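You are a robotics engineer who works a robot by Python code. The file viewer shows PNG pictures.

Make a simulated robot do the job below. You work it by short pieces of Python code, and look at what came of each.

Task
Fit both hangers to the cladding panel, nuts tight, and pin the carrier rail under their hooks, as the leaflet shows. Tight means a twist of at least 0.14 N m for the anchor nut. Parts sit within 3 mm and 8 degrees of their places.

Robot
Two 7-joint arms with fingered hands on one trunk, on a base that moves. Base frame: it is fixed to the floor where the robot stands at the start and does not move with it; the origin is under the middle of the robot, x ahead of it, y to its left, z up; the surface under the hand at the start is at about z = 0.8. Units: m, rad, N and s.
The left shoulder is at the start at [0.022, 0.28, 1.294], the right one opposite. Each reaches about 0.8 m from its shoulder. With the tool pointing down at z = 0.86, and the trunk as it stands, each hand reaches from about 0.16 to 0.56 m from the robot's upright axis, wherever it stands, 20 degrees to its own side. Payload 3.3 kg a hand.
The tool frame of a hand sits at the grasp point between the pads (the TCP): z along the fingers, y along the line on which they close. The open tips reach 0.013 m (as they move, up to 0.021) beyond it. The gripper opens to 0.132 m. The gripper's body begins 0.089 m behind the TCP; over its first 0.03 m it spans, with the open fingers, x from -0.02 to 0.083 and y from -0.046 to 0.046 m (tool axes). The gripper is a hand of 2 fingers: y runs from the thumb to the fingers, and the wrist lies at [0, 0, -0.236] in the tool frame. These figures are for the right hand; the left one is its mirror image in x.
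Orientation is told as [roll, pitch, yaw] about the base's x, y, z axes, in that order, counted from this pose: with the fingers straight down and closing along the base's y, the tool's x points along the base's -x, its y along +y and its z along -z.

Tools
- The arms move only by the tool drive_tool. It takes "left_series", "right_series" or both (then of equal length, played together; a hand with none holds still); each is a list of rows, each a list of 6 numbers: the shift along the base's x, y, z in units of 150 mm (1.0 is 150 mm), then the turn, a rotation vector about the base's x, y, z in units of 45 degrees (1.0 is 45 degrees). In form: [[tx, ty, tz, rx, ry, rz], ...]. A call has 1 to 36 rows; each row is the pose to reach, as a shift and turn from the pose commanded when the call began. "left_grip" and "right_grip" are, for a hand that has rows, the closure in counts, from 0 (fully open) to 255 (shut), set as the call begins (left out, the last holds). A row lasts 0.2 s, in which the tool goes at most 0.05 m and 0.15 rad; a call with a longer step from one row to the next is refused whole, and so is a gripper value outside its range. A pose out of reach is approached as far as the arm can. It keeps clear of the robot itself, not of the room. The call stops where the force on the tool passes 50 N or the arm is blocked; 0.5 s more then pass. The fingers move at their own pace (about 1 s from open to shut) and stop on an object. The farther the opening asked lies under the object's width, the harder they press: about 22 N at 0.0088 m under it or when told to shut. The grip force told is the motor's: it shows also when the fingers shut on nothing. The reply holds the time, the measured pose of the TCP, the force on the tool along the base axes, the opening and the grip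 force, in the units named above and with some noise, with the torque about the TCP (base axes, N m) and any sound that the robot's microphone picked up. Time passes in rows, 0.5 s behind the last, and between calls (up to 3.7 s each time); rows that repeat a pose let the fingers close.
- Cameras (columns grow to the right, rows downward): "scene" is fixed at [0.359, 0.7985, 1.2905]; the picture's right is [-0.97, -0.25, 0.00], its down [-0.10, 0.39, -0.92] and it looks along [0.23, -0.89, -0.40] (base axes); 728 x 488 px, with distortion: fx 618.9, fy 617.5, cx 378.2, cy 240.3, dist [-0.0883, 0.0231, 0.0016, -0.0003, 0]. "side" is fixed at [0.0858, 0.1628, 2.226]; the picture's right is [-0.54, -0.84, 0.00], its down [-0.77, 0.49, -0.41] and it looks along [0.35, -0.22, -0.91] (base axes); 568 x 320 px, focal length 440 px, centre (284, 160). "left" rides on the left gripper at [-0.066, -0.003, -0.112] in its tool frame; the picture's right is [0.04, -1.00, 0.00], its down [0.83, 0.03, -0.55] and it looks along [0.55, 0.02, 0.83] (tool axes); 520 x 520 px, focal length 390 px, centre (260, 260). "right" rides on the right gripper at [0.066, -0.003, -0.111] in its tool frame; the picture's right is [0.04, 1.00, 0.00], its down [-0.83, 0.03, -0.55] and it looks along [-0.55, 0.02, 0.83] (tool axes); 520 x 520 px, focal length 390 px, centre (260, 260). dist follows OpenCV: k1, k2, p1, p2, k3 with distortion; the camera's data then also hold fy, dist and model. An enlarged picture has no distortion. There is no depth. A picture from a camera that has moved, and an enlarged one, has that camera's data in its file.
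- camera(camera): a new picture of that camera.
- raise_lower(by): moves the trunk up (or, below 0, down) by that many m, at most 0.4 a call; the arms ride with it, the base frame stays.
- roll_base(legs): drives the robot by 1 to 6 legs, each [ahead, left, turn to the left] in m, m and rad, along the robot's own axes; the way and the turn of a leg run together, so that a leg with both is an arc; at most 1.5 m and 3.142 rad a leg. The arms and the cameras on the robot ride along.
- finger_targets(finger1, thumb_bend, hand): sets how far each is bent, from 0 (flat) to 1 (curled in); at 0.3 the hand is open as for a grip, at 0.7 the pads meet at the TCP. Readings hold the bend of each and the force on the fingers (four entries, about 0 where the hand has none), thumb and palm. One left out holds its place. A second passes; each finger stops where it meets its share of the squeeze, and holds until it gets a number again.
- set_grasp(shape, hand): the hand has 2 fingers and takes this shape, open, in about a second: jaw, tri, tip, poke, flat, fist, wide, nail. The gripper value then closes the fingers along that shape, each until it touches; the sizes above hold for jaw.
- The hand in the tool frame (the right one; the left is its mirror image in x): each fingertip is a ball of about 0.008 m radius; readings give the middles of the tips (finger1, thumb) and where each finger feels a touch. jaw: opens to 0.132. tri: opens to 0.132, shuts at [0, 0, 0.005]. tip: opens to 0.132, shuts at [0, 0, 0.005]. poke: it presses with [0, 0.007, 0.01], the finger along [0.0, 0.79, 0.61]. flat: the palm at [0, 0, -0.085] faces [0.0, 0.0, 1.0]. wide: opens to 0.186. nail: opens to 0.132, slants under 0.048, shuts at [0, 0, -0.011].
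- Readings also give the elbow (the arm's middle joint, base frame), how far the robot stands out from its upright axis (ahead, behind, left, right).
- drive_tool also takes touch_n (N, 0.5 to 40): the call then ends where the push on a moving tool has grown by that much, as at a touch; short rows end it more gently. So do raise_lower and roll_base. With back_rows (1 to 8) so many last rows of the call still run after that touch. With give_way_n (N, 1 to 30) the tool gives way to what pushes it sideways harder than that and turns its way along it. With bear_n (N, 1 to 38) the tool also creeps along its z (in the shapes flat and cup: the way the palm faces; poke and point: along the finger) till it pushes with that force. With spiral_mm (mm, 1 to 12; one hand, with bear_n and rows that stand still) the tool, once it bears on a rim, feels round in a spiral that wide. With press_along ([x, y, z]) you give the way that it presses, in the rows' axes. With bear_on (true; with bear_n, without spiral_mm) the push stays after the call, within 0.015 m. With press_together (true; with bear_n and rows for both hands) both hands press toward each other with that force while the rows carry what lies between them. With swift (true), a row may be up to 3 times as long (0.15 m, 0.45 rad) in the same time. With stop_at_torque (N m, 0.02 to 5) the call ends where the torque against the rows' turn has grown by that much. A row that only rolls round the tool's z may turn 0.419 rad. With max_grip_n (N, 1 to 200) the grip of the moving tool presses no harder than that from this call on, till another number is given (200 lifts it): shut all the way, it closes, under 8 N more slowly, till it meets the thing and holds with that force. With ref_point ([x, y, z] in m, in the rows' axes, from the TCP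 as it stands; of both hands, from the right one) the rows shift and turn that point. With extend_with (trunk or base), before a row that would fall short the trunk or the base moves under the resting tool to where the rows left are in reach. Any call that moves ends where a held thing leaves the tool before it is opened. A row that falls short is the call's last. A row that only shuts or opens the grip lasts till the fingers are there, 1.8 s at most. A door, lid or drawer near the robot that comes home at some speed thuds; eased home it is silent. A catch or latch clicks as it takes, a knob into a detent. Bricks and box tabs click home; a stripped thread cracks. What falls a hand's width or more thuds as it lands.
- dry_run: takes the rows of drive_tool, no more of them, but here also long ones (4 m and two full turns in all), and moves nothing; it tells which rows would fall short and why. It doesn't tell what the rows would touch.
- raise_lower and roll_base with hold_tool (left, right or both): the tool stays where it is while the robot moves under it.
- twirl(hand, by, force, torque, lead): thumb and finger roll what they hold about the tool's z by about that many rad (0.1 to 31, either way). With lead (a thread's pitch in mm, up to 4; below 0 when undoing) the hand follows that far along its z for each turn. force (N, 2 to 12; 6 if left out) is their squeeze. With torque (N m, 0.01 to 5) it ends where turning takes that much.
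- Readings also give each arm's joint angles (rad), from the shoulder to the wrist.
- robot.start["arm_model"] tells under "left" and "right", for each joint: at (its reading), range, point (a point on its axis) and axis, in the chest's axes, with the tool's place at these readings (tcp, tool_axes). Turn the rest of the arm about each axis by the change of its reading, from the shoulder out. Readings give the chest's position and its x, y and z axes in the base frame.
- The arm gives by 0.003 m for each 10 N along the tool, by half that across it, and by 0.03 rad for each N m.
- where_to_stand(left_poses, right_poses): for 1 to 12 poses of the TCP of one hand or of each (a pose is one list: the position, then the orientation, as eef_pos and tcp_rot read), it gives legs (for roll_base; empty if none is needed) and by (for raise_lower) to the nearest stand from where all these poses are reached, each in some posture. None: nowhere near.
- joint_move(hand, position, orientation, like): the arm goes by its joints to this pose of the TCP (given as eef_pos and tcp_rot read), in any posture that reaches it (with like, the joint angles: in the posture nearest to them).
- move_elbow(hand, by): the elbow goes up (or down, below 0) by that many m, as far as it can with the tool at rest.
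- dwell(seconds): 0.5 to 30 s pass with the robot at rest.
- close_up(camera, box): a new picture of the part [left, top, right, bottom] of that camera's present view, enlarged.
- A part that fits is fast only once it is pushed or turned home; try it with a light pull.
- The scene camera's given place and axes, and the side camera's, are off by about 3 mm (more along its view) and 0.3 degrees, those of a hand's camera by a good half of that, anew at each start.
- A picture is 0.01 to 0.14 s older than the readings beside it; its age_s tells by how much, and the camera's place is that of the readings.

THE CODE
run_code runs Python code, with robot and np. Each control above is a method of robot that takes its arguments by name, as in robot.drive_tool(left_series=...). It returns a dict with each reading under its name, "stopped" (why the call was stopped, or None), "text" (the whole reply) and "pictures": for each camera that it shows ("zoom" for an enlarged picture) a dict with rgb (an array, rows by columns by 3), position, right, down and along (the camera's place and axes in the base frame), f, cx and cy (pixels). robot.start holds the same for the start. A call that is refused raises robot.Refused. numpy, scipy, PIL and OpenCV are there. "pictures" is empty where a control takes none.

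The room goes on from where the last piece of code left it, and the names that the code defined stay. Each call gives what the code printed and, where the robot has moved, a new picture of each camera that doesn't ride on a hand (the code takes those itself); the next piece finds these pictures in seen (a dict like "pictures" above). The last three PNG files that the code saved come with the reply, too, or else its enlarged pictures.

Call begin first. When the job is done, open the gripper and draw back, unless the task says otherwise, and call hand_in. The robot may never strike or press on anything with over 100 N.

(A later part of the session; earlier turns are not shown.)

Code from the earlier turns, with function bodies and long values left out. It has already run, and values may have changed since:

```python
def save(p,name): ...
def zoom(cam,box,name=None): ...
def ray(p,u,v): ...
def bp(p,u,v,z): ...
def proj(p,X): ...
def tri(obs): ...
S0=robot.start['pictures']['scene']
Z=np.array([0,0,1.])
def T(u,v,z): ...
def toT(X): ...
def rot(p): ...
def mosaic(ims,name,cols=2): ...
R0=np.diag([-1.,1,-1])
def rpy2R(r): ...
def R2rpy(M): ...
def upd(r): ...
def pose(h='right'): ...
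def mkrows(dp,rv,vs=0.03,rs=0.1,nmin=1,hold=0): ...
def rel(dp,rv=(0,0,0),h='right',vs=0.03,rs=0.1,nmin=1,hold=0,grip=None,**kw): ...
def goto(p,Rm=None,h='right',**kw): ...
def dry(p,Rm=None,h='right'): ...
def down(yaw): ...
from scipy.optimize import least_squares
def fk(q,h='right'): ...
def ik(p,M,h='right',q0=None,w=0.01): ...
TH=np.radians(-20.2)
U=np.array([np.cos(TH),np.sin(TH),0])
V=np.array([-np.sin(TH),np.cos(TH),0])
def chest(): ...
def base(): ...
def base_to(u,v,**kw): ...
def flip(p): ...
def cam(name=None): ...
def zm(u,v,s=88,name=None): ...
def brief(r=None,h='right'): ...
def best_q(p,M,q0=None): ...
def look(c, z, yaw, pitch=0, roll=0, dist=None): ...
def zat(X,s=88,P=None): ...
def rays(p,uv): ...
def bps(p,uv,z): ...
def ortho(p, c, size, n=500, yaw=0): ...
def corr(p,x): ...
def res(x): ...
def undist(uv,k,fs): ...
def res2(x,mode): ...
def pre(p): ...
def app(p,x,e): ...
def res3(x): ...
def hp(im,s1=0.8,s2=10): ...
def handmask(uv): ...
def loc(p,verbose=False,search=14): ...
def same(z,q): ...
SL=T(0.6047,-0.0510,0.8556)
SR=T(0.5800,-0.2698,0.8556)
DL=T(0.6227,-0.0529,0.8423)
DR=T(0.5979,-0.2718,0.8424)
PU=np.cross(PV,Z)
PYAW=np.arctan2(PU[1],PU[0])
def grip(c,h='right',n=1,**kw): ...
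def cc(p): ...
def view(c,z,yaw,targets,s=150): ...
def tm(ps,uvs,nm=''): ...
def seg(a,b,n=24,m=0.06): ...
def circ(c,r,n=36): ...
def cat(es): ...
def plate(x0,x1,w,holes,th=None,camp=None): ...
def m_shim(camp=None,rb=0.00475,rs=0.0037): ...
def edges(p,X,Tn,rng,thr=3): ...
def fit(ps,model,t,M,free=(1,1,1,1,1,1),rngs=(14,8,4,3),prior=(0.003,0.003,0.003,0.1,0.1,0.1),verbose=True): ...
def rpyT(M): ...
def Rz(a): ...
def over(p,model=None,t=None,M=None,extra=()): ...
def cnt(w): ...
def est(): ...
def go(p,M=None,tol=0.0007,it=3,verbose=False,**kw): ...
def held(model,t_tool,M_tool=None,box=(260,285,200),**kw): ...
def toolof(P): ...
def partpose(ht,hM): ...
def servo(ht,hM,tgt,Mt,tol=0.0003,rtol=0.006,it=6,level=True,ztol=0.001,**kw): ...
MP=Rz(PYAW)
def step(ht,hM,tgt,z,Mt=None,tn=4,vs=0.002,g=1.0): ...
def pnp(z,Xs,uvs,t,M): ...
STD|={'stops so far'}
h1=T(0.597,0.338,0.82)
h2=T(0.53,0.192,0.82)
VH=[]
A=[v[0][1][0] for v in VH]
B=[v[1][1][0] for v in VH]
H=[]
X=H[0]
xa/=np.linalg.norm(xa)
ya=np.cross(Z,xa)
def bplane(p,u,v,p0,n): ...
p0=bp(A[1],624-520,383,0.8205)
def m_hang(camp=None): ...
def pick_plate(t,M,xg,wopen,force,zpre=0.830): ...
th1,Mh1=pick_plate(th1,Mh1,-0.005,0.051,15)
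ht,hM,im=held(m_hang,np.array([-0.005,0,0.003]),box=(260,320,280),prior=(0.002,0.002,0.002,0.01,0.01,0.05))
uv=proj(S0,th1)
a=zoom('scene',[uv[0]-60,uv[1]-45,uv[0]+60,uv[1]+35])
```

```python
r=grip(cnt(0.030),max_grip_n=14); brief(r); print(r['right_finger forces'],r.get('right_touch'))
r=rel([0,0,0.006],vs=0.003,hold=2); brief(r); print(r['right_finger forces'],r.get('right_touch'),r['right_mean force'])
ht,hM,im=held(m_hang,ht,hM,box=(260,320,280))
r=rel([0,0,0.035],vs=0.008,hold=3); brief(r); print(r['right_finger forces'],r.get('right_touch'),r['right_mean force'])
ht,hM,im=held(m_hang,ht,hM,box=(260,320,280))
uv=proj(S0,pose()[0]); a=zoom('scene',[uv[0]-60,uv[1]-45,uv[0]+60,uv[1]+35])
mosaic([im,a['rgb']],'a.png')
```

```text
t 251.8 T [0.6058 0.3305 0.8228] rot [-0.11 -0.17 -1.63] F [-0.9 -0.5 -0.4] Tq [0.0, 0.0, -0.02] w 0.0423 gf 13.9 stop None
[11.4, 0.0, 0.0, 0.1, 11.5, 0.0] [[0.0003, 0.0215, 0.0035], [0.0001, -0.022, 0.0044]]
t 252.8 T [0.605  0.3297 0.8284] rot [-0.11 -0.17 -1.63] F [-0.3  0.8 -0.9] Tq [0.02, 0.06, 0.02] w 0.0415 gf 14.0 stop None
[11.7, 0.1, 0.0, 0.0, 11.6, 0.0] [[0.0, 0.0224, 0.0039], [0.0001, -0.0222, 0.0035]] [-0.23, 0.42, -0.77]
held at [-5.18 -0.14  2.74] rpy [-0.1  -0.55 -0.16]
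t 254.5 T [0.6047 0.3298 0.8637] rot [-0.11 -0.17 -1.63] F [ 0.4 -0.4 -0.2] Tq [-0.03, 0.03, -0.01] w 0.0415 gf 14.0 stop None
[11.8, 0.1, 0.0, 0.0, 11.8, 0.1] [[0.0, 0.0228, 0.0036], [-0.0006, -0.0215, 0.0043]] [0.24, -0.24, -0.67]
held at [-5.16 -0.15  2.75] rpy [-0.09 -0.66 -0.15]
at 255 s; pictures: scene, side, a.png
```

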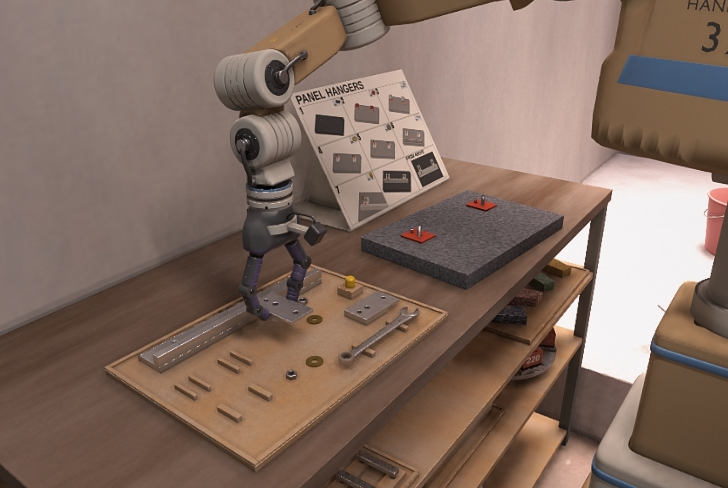

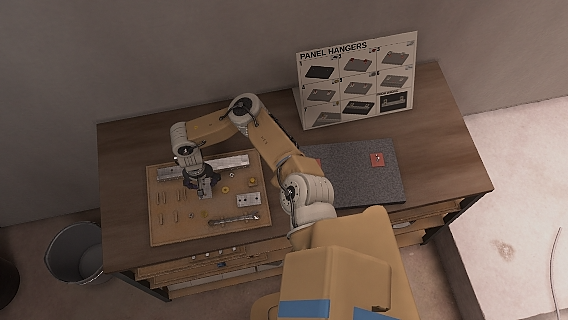

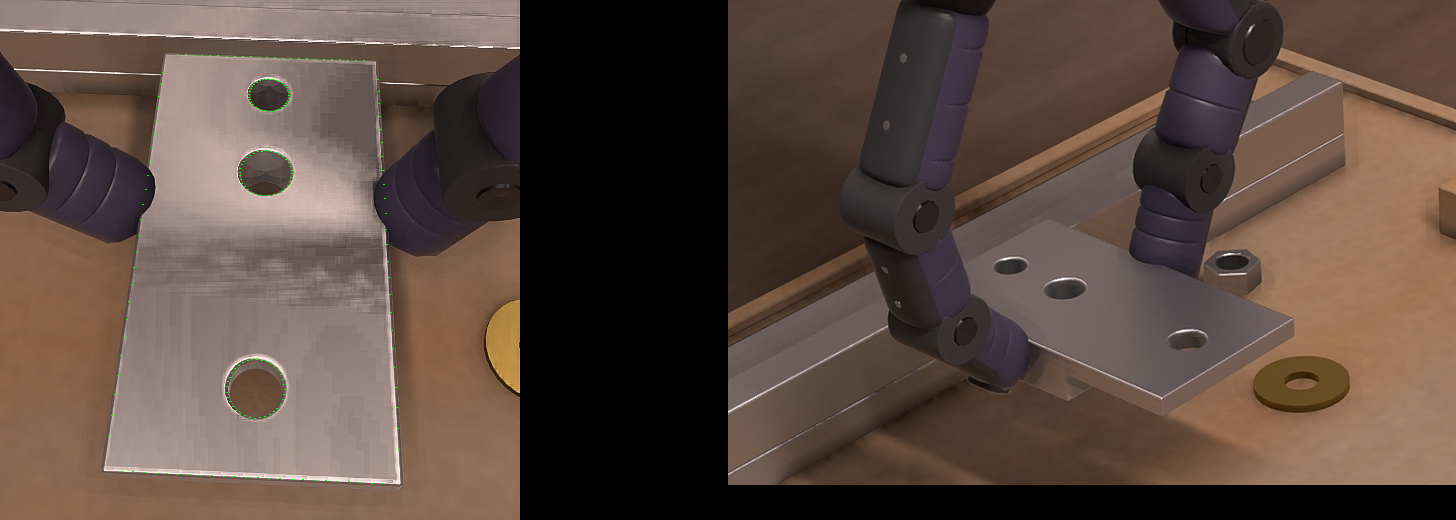

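```python
HB=dict(box=(260,320,280))
goto(T(0.6,0.3,0.92),down(PYAW),vs=0.02)
base_to(0.05,-0.28); brief()
goto(np.r_[SL[:2],0.895]-PU*0.005,down(PYAW),vs=0.02)
ht,hM,im=held(m_hang,ht,hM,rngs=(6,4,3),**HB)
t,M,P=servo(ht,hM,np.r_[SL[:2],SL[2]+0.012+0.003],MP,tol=0.0006,it=4)
ims=[]
for zt in [0.863,0.8565,0.851,0.843]:
    t,M,P,r=step(ht,hM,SL,zt,g=0.5); z=same(zm(260,320,280),P); ims.append(over(z,m_hang,t,M,[SL,DL]))
    if r['stopped']: break
mosaic(ims,'a.png',2)
```

```text
base [ 0.0472 -0.2864 88.8976] None
t 258.4 T [ 0.5975 -0.0366  0.9202] rot [-0.23  0.34 -6.5 ] F [ 0.3 -0.4 -1.5] Tq [-0.03, 0.01, -0.03] w 0.0415 gf 13.9 stop None
held at [-5.18 -0.09  2.83] rpy [-0.13 -0.68 -0.15]
  err mm [  0.09   0.03 -22.21] deg [0.27 0.71 0.24] F [-0.1 -1.1 -0.6] 
  err mm [ 0.   -1.79 -0.19] deg [-0.12  0.34  0.26] F [-0.7 -0.7 -0.3] 
  err mm [ 0.34 -0.05 -0.2 ] deg [ 0.23 -0.11 -0.24] F [ 0.9 -0.2 -0.5] 
  err mm [ 0.52  1.21 -0.98] deg [-0.4  -0.03 -0.24] F [-0.1  0.1 -0.6] 
  err mm [-0.61  0.73  0.26] deg [ 0.4  -0.24  0.26] F [ 0.2  0.2 -1.3] 
  z 0.8641 err mm [ 0.6  -0.21] rpy [-0.38  0.23 -6.68] F [-0.   0.1 -0.6]  [11.7, 0.0, 0.1, 0.0, 11.6, 0.0]
  z 0.8565 err mm [0.23 0.86] rpy [-0.38  0.2  -6.68] F [ 0.6  0.7 -1.2]  [12.2, 0.0, 0.0, 0.0, 11.5, 0.0]
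  z 0.8503 err mm [0.27 0.41] rpy [-0.37  0.22 -6.71] F [-0.1  0.2 -1.1]  [11.8, 0.0, 0.0, 0.0, 11.8, 0.1]
  z 0.8452 err mm [0.33 0.06] rpy [-0.35  0.2  -6.68] F [0.5 0.5 0.2] STOP [11.9, 0.1, 0.1, 0.0, 12.2, 0.0]
at 268 s; pictures: scene, side, a.png
```

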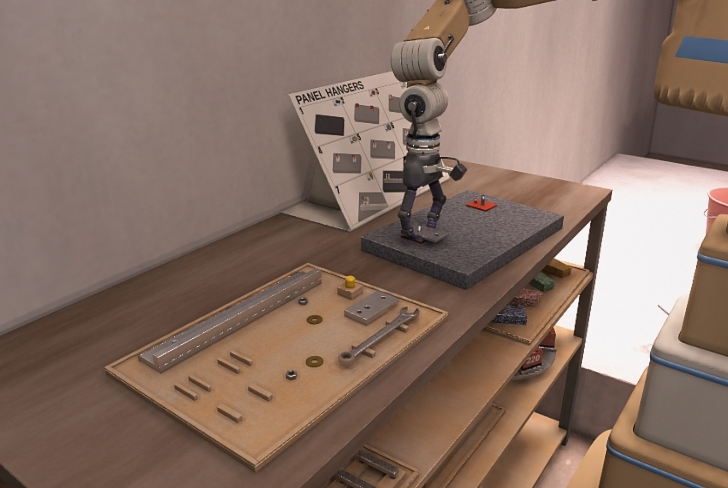

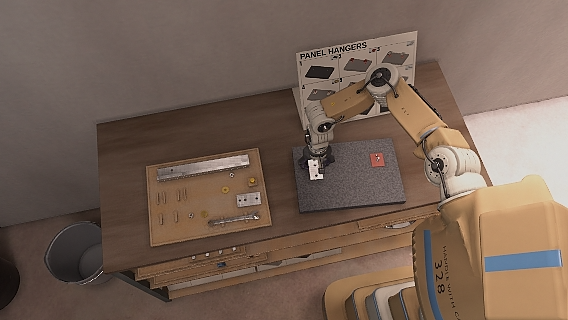

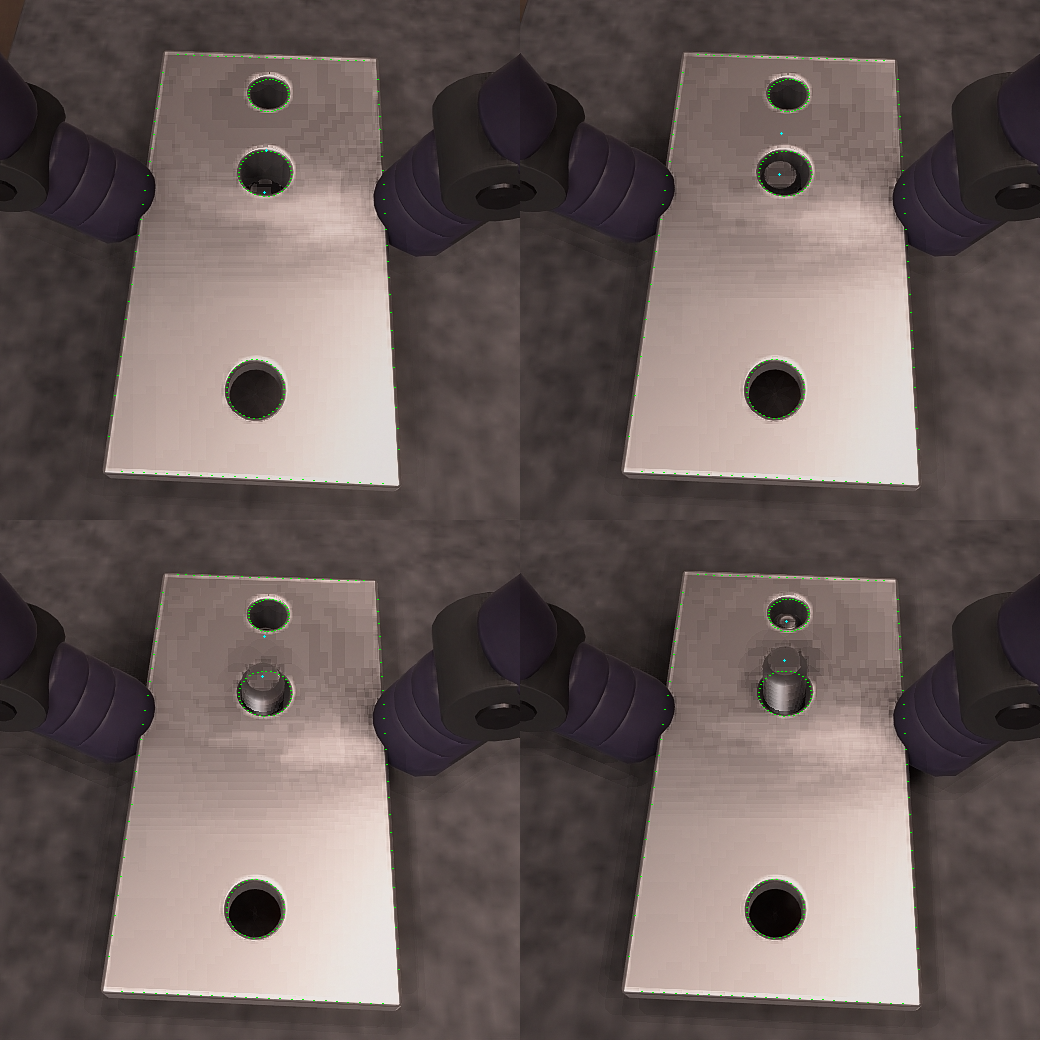

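```python
r=grip(cnt(0.056)); r=rel([0,0,0.025],vs=0.01)
P=loc(cam()); uv=proj(P,np.r_[SL[:2],0.845]-PU*0.012); z=same(zm(uv[0],uv[1],260),P)
HL=fit([z],m_hang,np.r_[SL[:2],0.8453],MP,rngs=(8,5,3)); im0=over(z,m_hang,*HL)
goto(T(0.58,-0.04,0.92),down(TH+np.radians(80)))
base_to(0.05,-0.05); brief()
th2=np.r_[H[1][4][:2],0.8205]; Mh2=Rz(TH+np.radians(85.2))
goto(np.r_[th2[:2],0.88],Mh2@R0)
th2,Mh2=pick_plate(th2,Mh2,-0.015,0.049,15)
ht,hM,im=held(m_hang,np.array([-0.015,0,0.003]),box=(260,290,280),prior=(0.002,0.002,0.002,0.01,0.01,0.05))
uv=proj(S0,th2); a=zoom('scene',[uv[0]-60,uv[1]-45,uv[0]+60,uv[1]+35])
mosaic([im0,im,a['rgb']],'a.png',2)
```

```text
fit n 203 med 0.38 inl 0.74 T [ 0.6043 -0.0515  0.8453] rpy [ 0.49 -0.77 -6.56]
base [ 0.0578 -0.0449 88.4966] None
t 276.7 T [0.5851 0.1973 0.9206] rot [ 0.23  0.17 80.13] F [-0.8  0.1 -0.2] Tq [0.02, -0.01, 0.01] w 0.0565 gf 0.0 stop None
fit n 204 med 0.35 inl 0.9 T [0.5399 0.2063 0.8205] rpy [ 0.    0.   85.52]
t 285.0 T [0.5392 0.1916 0.8241] rot [-0.06 -0.34 85.29] F [ 0.5 -0.7  0.9] Tq [0.01, 0.06, 0.03] w 0.0483 gf 0.0 stop stopped in row 10 (right hand): the force on the tool changed by as much as was asked; the commanded pose now lies on the row's line, as far along as the tool got
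    > stopped in row 10 (right hand): the force on the tool changed by as much as was asked; the commanded pose now lies on the row's line, as far along as the tool got
[0.5392 0.1916 0.8245] [[0.0019, 0.0331, 0.0151], None]
held at [-14.59  -0.41   2.83] rpy [0.23 0.62 0.31]
at 285 s; pictures: scene, side, a.png
```

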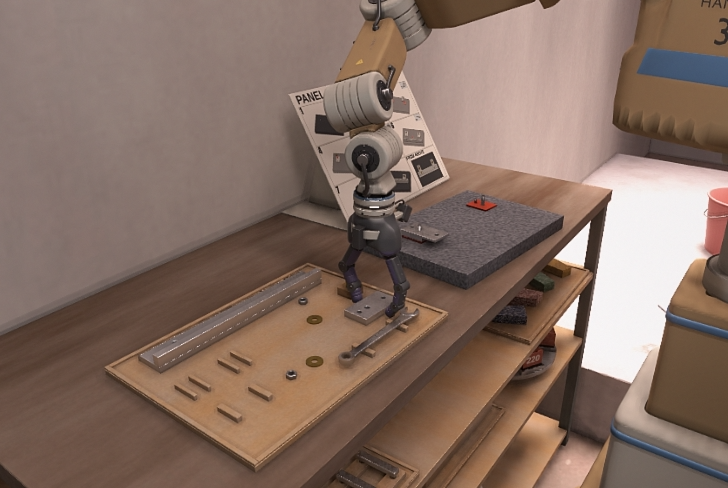

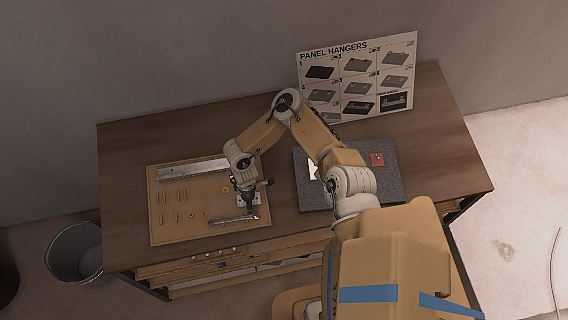

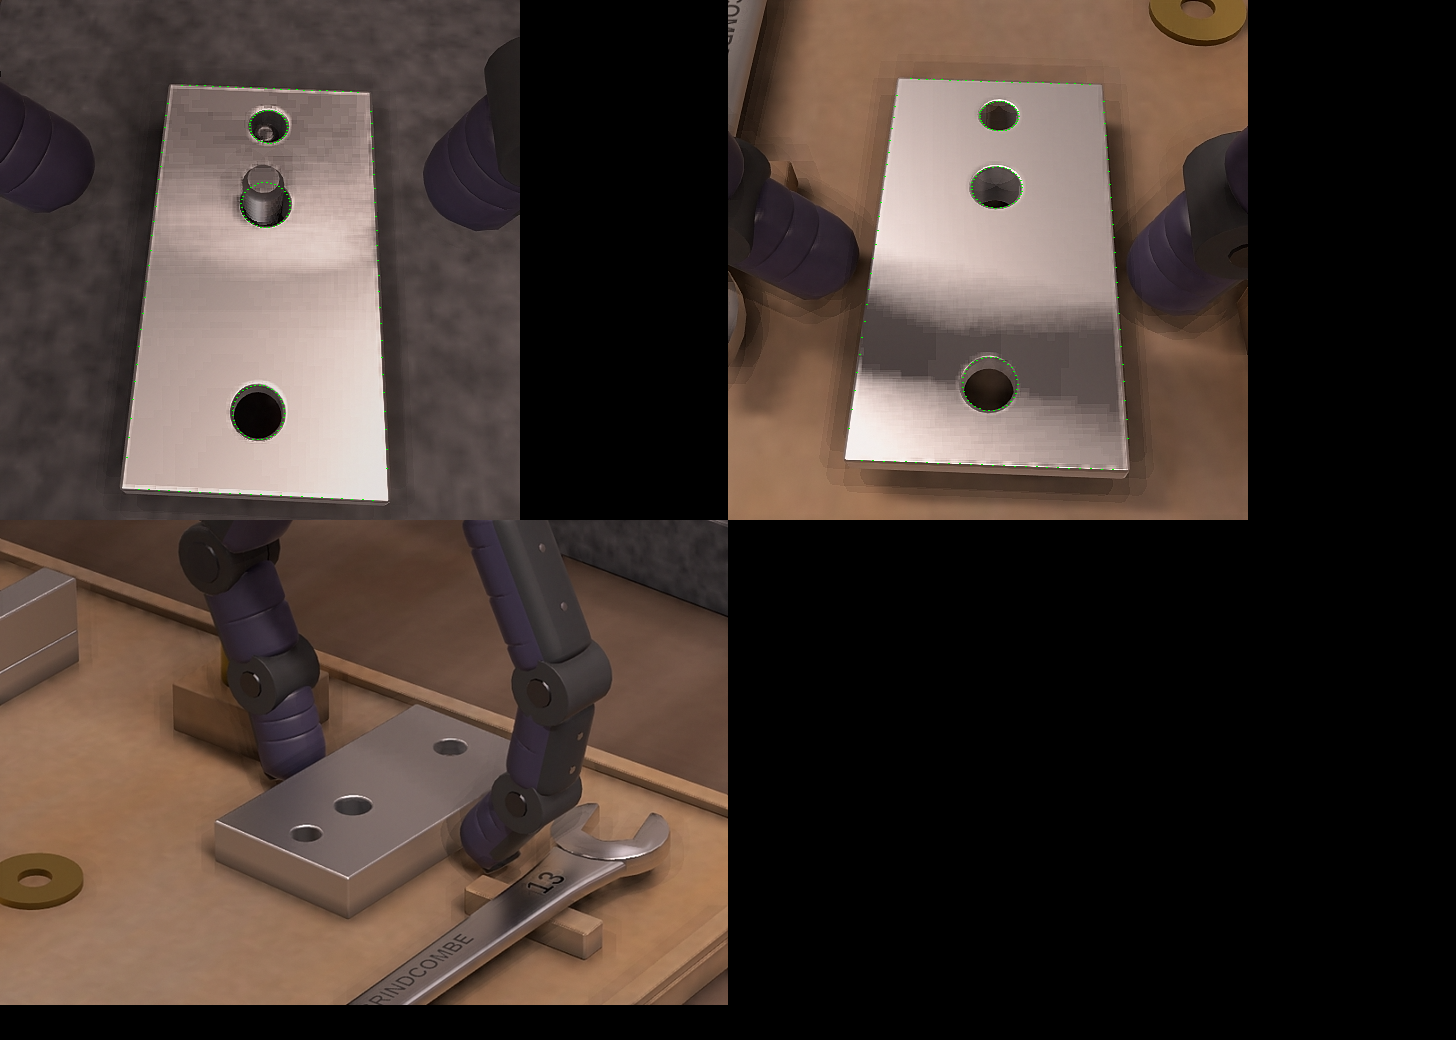

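```python
HB=dict(box=(260,290,280))
r=grip(cnt(0.030),max_grip_n=14); brief(r); print(r['right_finger forces'],r.get('right_touch'))
r=rel([0,0,0.006],vs=0.003,hold=2)
ht,hM,im=held(m_hang,ht,hM,**HB)
r=rel([0,0,0.045],vs=0.008,hold=3); brief(r); print(r['right_finger forces'],r.get('right_touch'),r['right_mean force'])
ht,hM,im=held(m_hang,ht,hM,**HB)
uv=proj(S0,pose()[0]); a=zoom('scene',[uv[0]-60,uv[1]-35,uv[0]+60,uv[1]+45])
mosaic([im,a['rgb']],'a.png')
```

```text
t 286.1 T [0.5403 0.1918 0.8234] rot [-0.17 -0.34 85.23] F [ 0.4 -0.3  0.1] Tq [0.04, 0.02, -0.04] w 0.0396 gf 14.1 stop None
[12.9, 0.0, 0.0, 0.0, 12.4, 0.1] [[0.0, 0.0223, 0.0047], [0.0001, -0.0207, 0.0037]]
held at [-14.53   0.42   3.23] rpy [ 0.27  4.57 -0.16]
t 288.9 T [0.5383 0.1925 0.8735] rot [-0.17 -0.34 85.23] F [-0.7 -0.1 -0.3] Tq [0.01, -0.01, 0.0] w 0.0396 gf 14.1 stop None
[12.5, 0.1, 0.0, 0.1, 12.3, 0.1] [[-0.0004, 0.0234, 0.0048], [0.0, -0.021, 0.0036]] [-0.16, 0.18, -0.67]
held at [-14.72   0.49   3.67] rpy [ 0.21  4.55 -0.24]
at 289 s; pictures: scene, side, a.png
```

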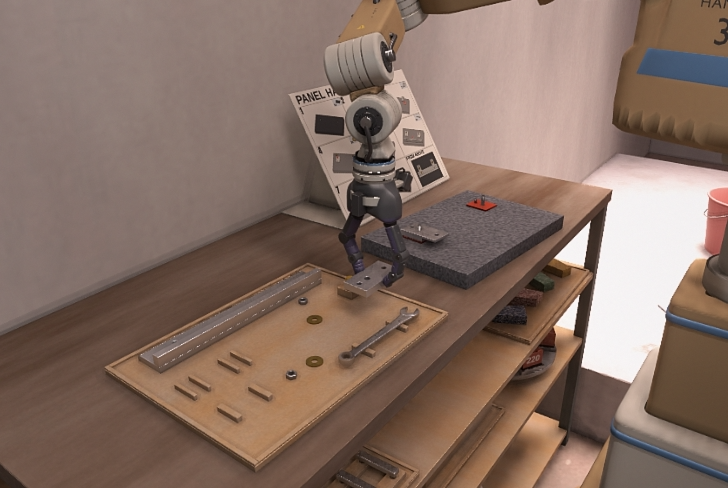

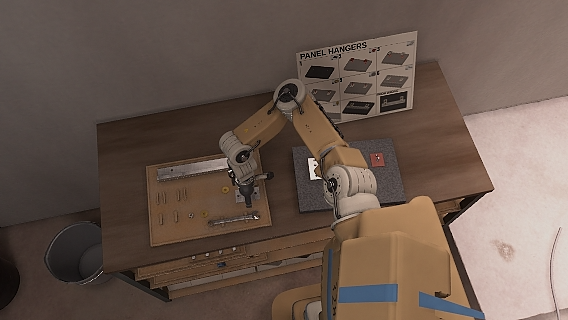

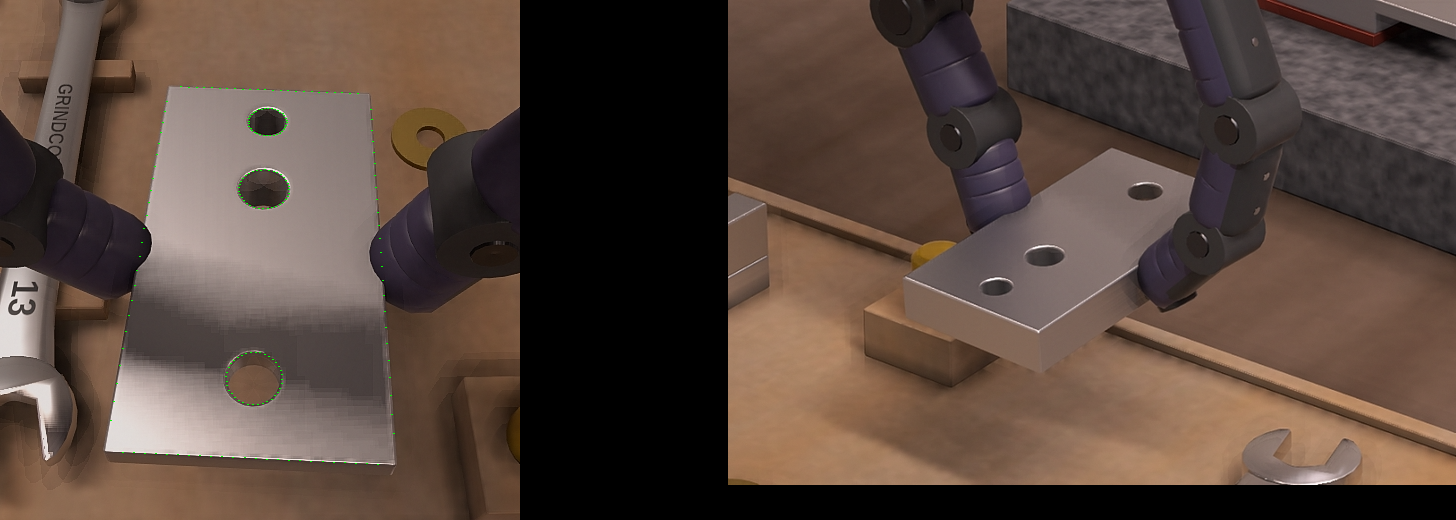

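```python
goto(T(0.58,0.15,0.92),MP@hM.T,vs=0.015,rs=0.07)
base_to(0.05,-0.36); brief()
goto(np.r_[SR[:2],0.895]-PU*0.015,MP@hM.T,vs=0.02)
ht,hM,im=held(m_hang,ht,hM,rngs=(10,6,4,3),**HB)
t,M,P=servo(ht,hM,np.r_[SR[:2],SR[2]+0.012+0.003],MP,tol=0.0007,rtol=0.01,it=4)
ht,hM,im=held(m_hang,ht,hM,rngs=(6,4,3),**HB)
ims=[]
for zt in [0.863,0.8565,0.851,0.843]:
    t,M,P,r=step(ht,hM,SR,zt,g=0.5); z=same(zm(*HB['box']),P); ims.append(over(z,m_hang,t,M,[SR,DR]))
    if r['stopped']: break
mosaic(ims,'a.png',2)
```

```text
base [ 0.0464 -0.3565 90.1009] None
t 296.8 T [ 0.5669 -0.1468  0.9208] rot [-0.46 -4.41 -4.67] F [ 0.1  0.  -1.7] Tq [-0.01, -0.01, -0.02] w 0.0396 gf 13.8 stop None
held at [-15.04   0.55   5.14] rpy [ 0.02  7.12 -0.29]
  err mm [ -1.93  -0.95 -20.45] deg [-0.27 -2.75  0.04] F [ 0.6 -0.4 -0.8] 
  err mm [ 0.65  0.45 -0.16] deg [0.   0.22 0.09] F [-0.8 -0.2 -1. ] 
  err mm [ 0.74  0.38 -0.28] deg [-0.01  0.21  0.09] F [-0.1  0.3 -1.2] 
  err mm [-0.08 -0.67 -0.61] deg [-0.01  0.2   0.09] F [-0.   0.1 -0.9] 
held at [-15.05   0.53   5.18] rpy [ 0.05  7.26 -0.28]
  z 0.8631 err mm [-0.25 -0.61] rpy [ 0.06 -0.06 -6.55] F [-0.1 -0.4 -1.7]  [12.6, 0.1, 0.0, 0.1, 12.6, 0.1]
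  z 0.8562 err mm [ 0.01 -0.87] rpy [ 0.03 -0.03 -6.53] F [ 0.4  0.6 -0.7]  [12.6, 0.0, 0.0, 0.0, 12.8, 0.0]
  z 0.8515 err mm [0.26 0.72] rpy [ 0.04 -0.07 -6.52] F [-0.4 -0.5 -0.8]  [12.8, 0.0, 0.0, 0.1, 12.6, 0.0]
  z 0.8449 err mm [-0.61  0.25] rpy [ 0.07 -0.06 -6.54] F [0.6 0.4 1. ] STOP [13.4, 0.1, 0.0, 0.0, 12.8, 0.0]
at 306 s; pictures: scene, side, a.png
```

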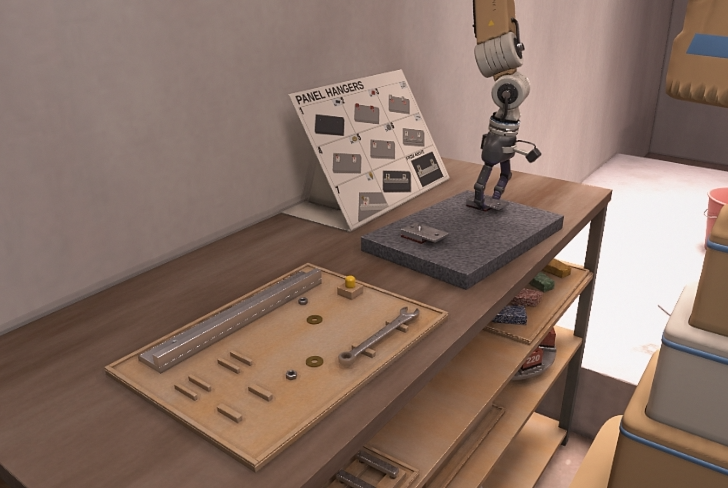

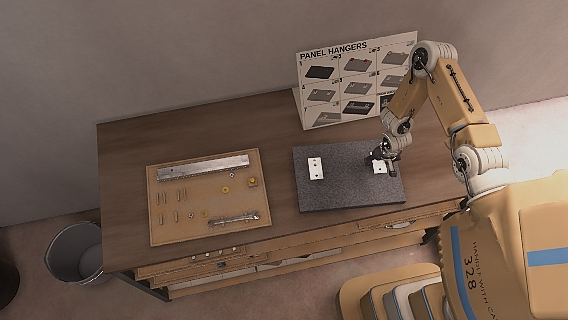

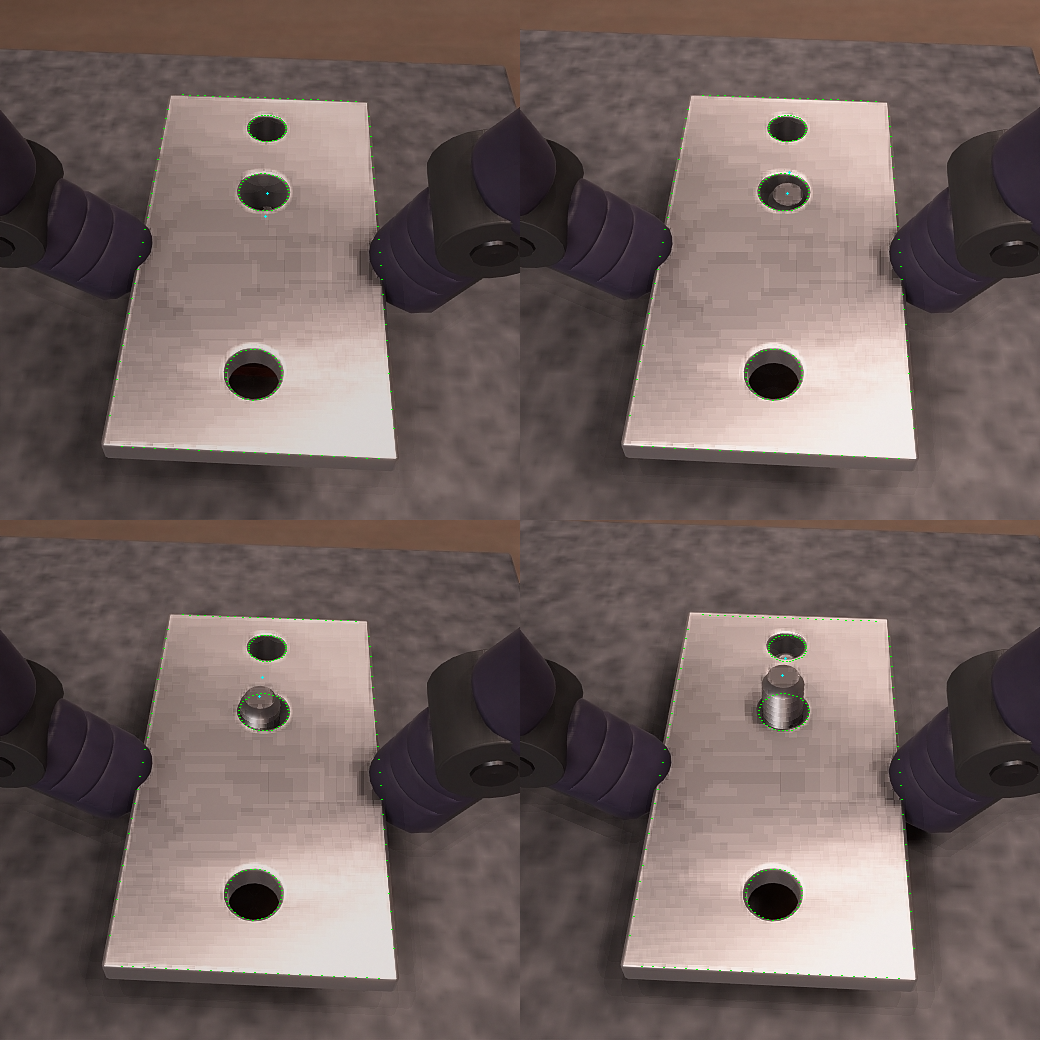

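```python
r=grip(cnt(0.056)); r=rel([0,0,0.025],vs=0.01); goto(np.r_[SR[:2],0.875]-PU*0.015,down(PYAW))
P=loc(cam()); uv=proj(P,np.r_[SR[:2],0.845]-PU*0.012); z=same(zm(uv[0],uv[1],260),P)
HR=fit([z],m_hang,np.r_[SR[:2],0.8453],MP,rngs=(8,5,3)); im0=over(z,m_hang,*HR)
a=zoom('scene',[390,175,510,255]); mosaic([im0,a['rgb']],'b.png')
goto(T(0.57,-0.13,0.92),down(TH)); grip(0)
base_to(0.05,0.06); brief()
w1=T(0.588,0.27,0.811);w2=T(0.515,0.35,0.811);n1=T(0.636,0.238,0.815);n2=T(0.519,0.394,0.815)
VWa=[]
for yaw in [0,90,170]:
    VWa.append([view((w1+n1)/2,0.88,yaw,[w1,n1],90),view((w2+n2)/2,0.88,yaw,[w2,n2],90)])
mosaic([v[i][1][j]['rgb'][70:-70,70:-70] for v in VWa for i in (0,1) for j in (0,1)],'a.png',4)
```

```text
fit n 202 med 0.34 inl 0.75 T [ 0.5804 -0.2699  0.8451] rpy [ 0.17 -0.82 -6.51]
base [ 0.0527  0.0593 90.3873] None
t 315.0 T [0.5727 0.292  0.9205] rot [-0.23 -0.23  0.2 ] F [ 0.5  0.8 -0.2] Tq [-0.02, -0.01, 0.0] w 0.1307 gf 0.1 stop None
at 328 s; pictures: scene, side, b.png, a.png
```

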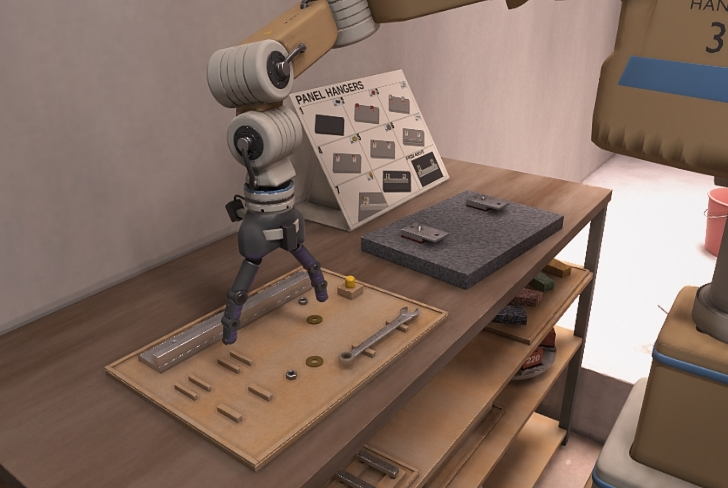

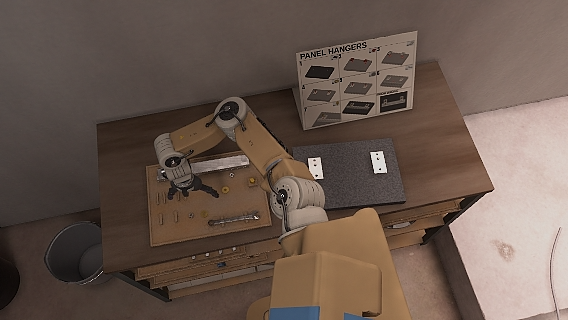

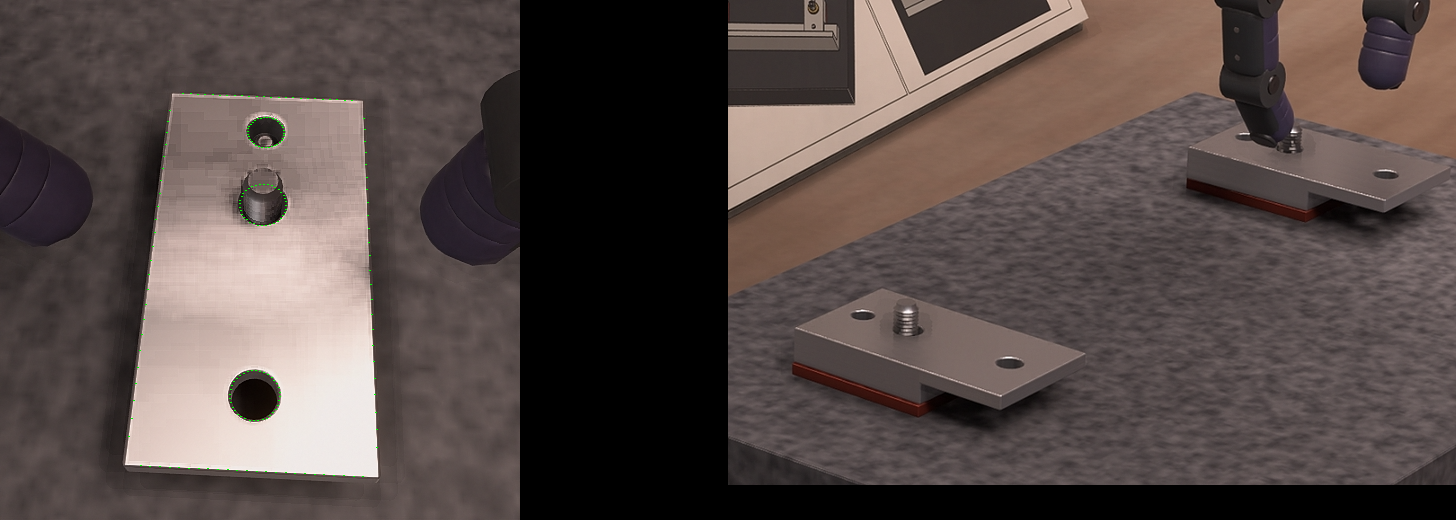

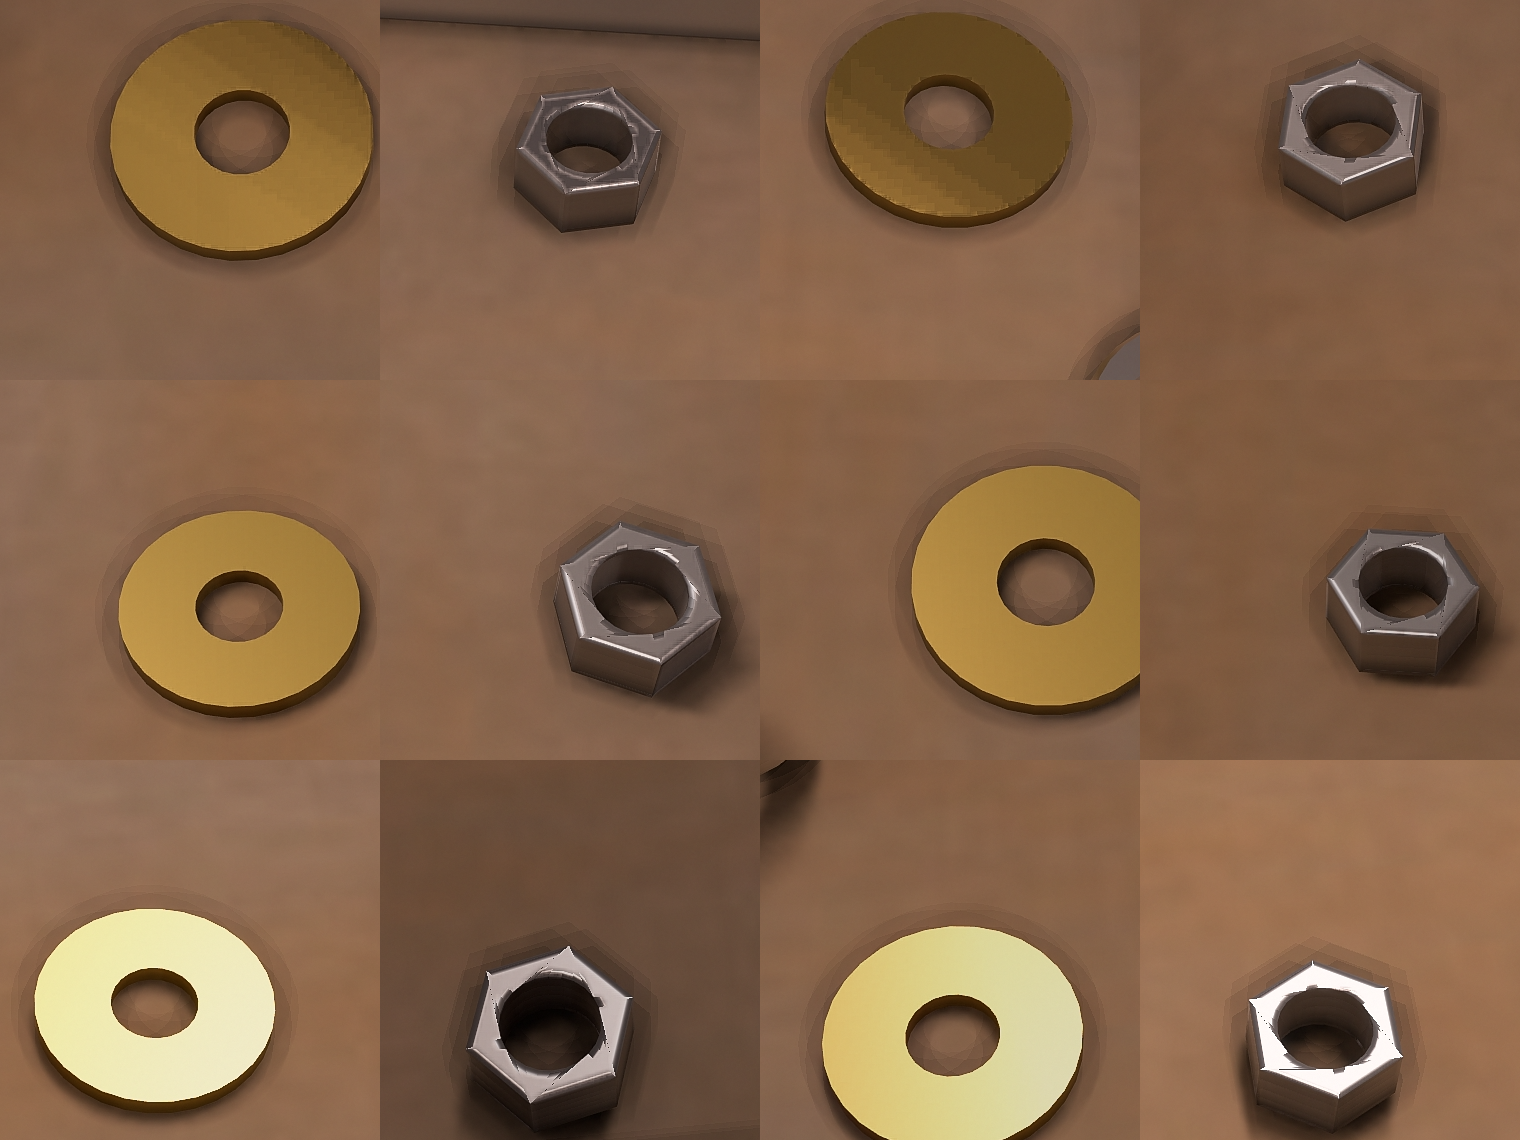

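```python
def tm2(i,j,uvs):
    X,e=tri([(v[i][1][j],u%380+70,w%380+70) for v,(u,w) in zip(VWa,uvs)]); print(toT(X),e); return X
w1=tm2(0,0,[(242,132),(239,606),(154,1002)]); n1=tm2(0,1,[(589,139),(641,591),(550,1021)])
w2=tm2(1,0,[(949,112),(1046,581),(953,1034)]); n2=tm2(1,1,[(1351,121),(1403,581),(1326,1028)])
for v in VWa:
    p=v[0][1][0]
    for r0 in (0.012,0.0043):
        Xc,Tn=circ(w1,r0); e,n,ok=edges(p,Xc,Tn,10); Y=bps(p,e[ok],w1[2])
        s=least_squares(lambda q:np.linalg.norm(Y[:,:2]-q[:2],axis=1)-q[2],np.r_[w1[:2],r0],loss='cauchy',f_scale=1e-4,x_scale=1e-3); print(round(s.x[2]*2000,2),end=' ')
    print()
for (i,c,pts) in [(0,n1,[(541,95),(613,88),(660,131),(639,182),(565,192),(516,148)]),(1,n2,[(1289,87),(1358,60),(1422,93),(1414,153),(1342,185),(1280,149)])]:
    p=VWa[0][i][1][1]; Y=bps(p,[(u%380+70,w%380+70) for u,w in pts],c[2]); Y-=Y.mean(0)
    print(np.linalg.norm(Y,axis=1)*1000,np.degrees(np.arctan2(Y@V,Y@U))%60)
p=VWa[0][1][1][1]; a_=bp(p,1342%380+70,185+70,n2[2]); b_=bplane(p,1346%380+70,220+70,a_,U); print('nut h',a_[2]-b_[2])
p=VWa[0][1][1][0]; a_=bp(p,949%380+70,217+70,w2[2]); b_=bplane(p,949%380+70,227+70,a_,U); print('washer h',a_[2]-b_[2])
```

```text
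[0.5937 0.2658 0.8109] [0.0003, 0.0005, 0.0005]
[0.6425 0.2359 0.8153] [0.0003, 0.0004, 0.0004]
[0.5241 0.3496 0.8107] [0.0005, 0.0004, 0.0004]
[0.5269 0.3926 0.8152] [0.0004, 0.0005, 0.0005]
23.95 8.74 
24.02 8.75 
23.97 8.69 
[7.4441 7.3101 7.3261 7.308  7.3532 7.5139] [41.3137 40.2428 40.7316 43.0261 41.0645 41.8079]
[7.4241 7.3572 7.5725 7.3015 7.5417 7.464 ] [59.6034 59.524  58.5069  1.0047 58.5793 59.2654]
nut h 0.006106672413829672
washer h 0.001824124623564627
at 328 s; pictures: none, as the robot has not moved
```

```python
def m_wash(camp=None): return cat([circ((0,0,0),0.012,60),circ((0,0,0),0.00436,40)])
ZF=0.8088
goto(np.r_[w1[:2],0.87],down(PYAW))
upd(robot.set_grasp(shape='nail',hand='right')); r=grip(cnt(0.034)); print(r['right_width'],r['right_fingertips'])
go(np.r_[w1[:2],ZF+0.012],down(PYAW),vs=0.015)
P=cc(cam()); uv=proj(P,w1); z=same(zm(uv[0],uv[1],200),P); t,M=fit([z],m_wash,np.r_[w1[:2],0.8108],MP,free=(1,1,0,0,0,0))
go(np.r_[t[:2],ZF+0.004],down(PYAW)); brief()
P=cc(cam()); uv=proj(P,w1); z=same(zm(uv[0],uv[1],200),P); t,M=fit([z],m_wash,t,MP,free=(1,1,0,0,0,0)); tp,tR=toolof(P); print(tR.T@(t-tp)*1000)
uv=proj(S0,w1); a=zoom('scene',[uv[0]-60,uv[1]-45,uv[0]+60,uv[1]+35])
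mosaic([over(z,m_wash,t,M),a['rgb']],'a.png')
```

```text
0.0356 [[0.0001, 0.0252, -0.0111], [0.0001, -0.026, -0.0108]]
fit n 100 med 0.12 inl 0.97 T [0.595  0.2659 0.8108] rpy [ 0.    0.   -6.44]
t 342.4 T [0.5945 0.2665 0.8127] rot [ 0.11 -0.06 -6.5 ] F [ 0.9  0.1 -0.5] Tq [-0.03, 0.02, 0.0] w 0.0356 gf 0.1 stop None
fit n 100 med 0.13 inl 0.93 T [0.5933 0.2659 0.8108] rpy [ 0.    0.   -6.44]
[ 1.2383 -0.2032  1.4156]
at 342 s; pictures: scene, side, a.png
```

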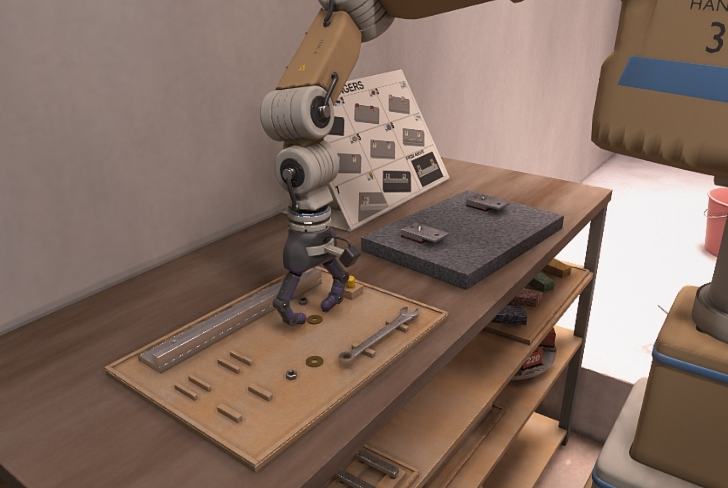

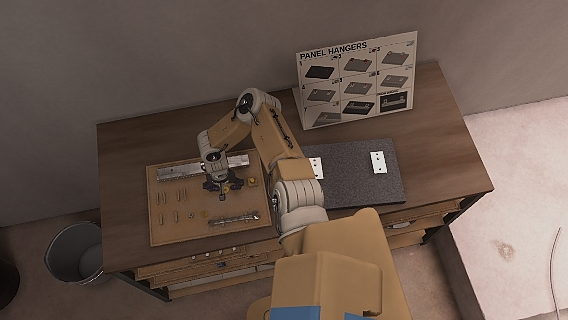

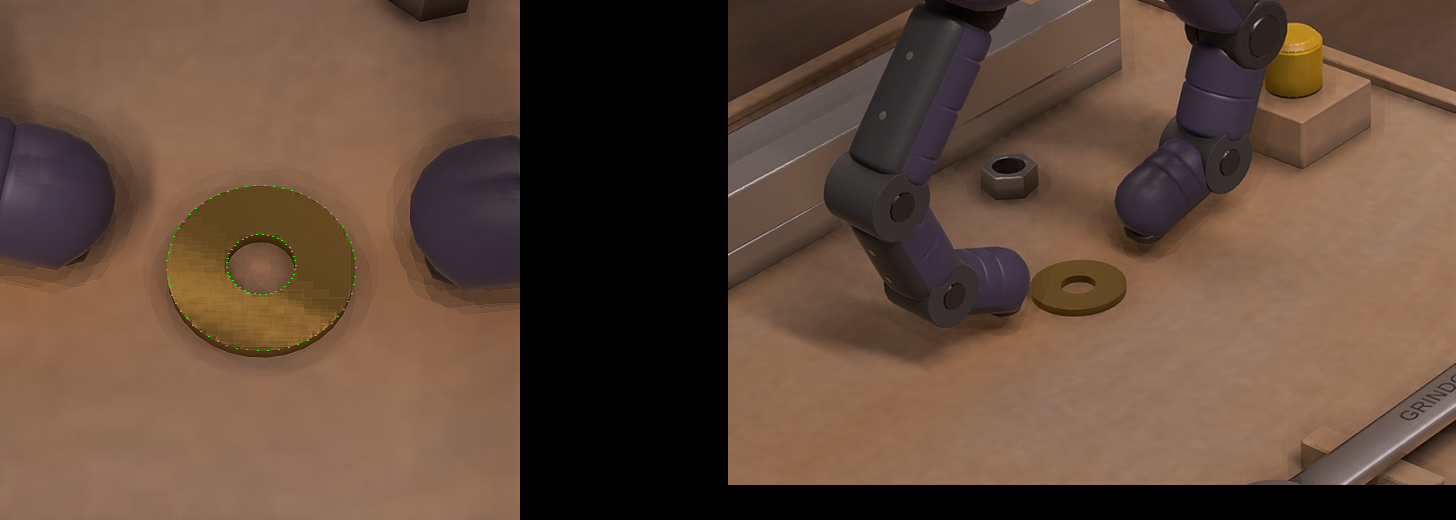

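```python
def still(n,**kw): return upd(robot.drive_tool(right_series=[[0]*6]*n,**kw))
rel(-PU*0.001-Z*0.002)
r=still(8,bear_n=3); brief(r); print(r['right_finger forces'],r.get('right_touch'))
P=cc(cam()); z=same(zm(260,260,200),P); t,M=fit([z],m_wash,t,MP,free=(1,1,0,0,0,0)); tp,tR=toolof(P); print(tR.T@(t-tp)*1000); im0=over(z,m_wash,t,M)
r=still(8,right_grip=255,max_grip_n=5,bear_n=3); brief(r); print(r['right_finger forces'],r.get('right_touch'),r['right_fingertips'])
im1=zm(260,260,200)['rgb']
r=rel([0,0,0.024],vs=0.008); brief(r); print(r['right_finger forces'],r.get('right_touch'),r['right_fingertips'])
im2=zm(260,260,200)['rgb']
uv=proj(S0,pose()[0]); a=zoom('scene',[uv[0]-60,uv[1]-35,uv[0]+60,uv[1]+45])
mosaic([im0,im1,im2],'a.png',3); save(a,'b.png')
```

```text
t 344.9 T [0.5957 0.267  0.8052] rot [-0.11  0.   -6.44] F [-0.3  0.5  0.9] Tq [0.01, 0.01, 0.02] w 0.0331 gf 0.1 stop None
[0.0, 0.0, 0.1, 0.1, 1.4, 0.0] [None, [-0.0004, -0.0248, -0.0034]]
fit n 100 med 0.37 inl 0.87 T [0.5939 0.2661 0.8108] rpy [ 0.    0.   -6.44]
[ 0.9102 -0.8711 -5.7838]
t 346.9 T [0.5946 0.2666 0.8069] rot [-0.11 -0.11 -6.44] F [-0.8 -0.3  2.7] Tq [0.03, 0.03, 0.04] w 0.0137 gf 4.9 stop None
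[6.5, 0.0, 0.1, 0.0, 6.6, 0.0] [[0.0006, 0.0071, -0.0045], [0.0001, -0.0158, -0.0044]] [[-0.0005, 0.0119, -0.0106], [-0.0005, -0.0218, -0.0109]]
t 347.9 T [0.5954 0.2674 0.8285] rot [ 0.   -0.11 -6.44] F [ 1.4 -0.1 -1. ] Tq [-0.01, -0.01, 0.02] w 0.0135 gf 5.0 stop None
[5.1, 0.0, 0.1, 0.1, 5.2, 0.0] [[0.0015, 0.0054, -0.0041], [0.0003, -0.016, -0.0035]] [[-0.0005, 0.0119, -0.0106], [-0.0005, -0.0218, -0.0109]]
at 348 s; pictures: scene, side, a.png, b.png
```

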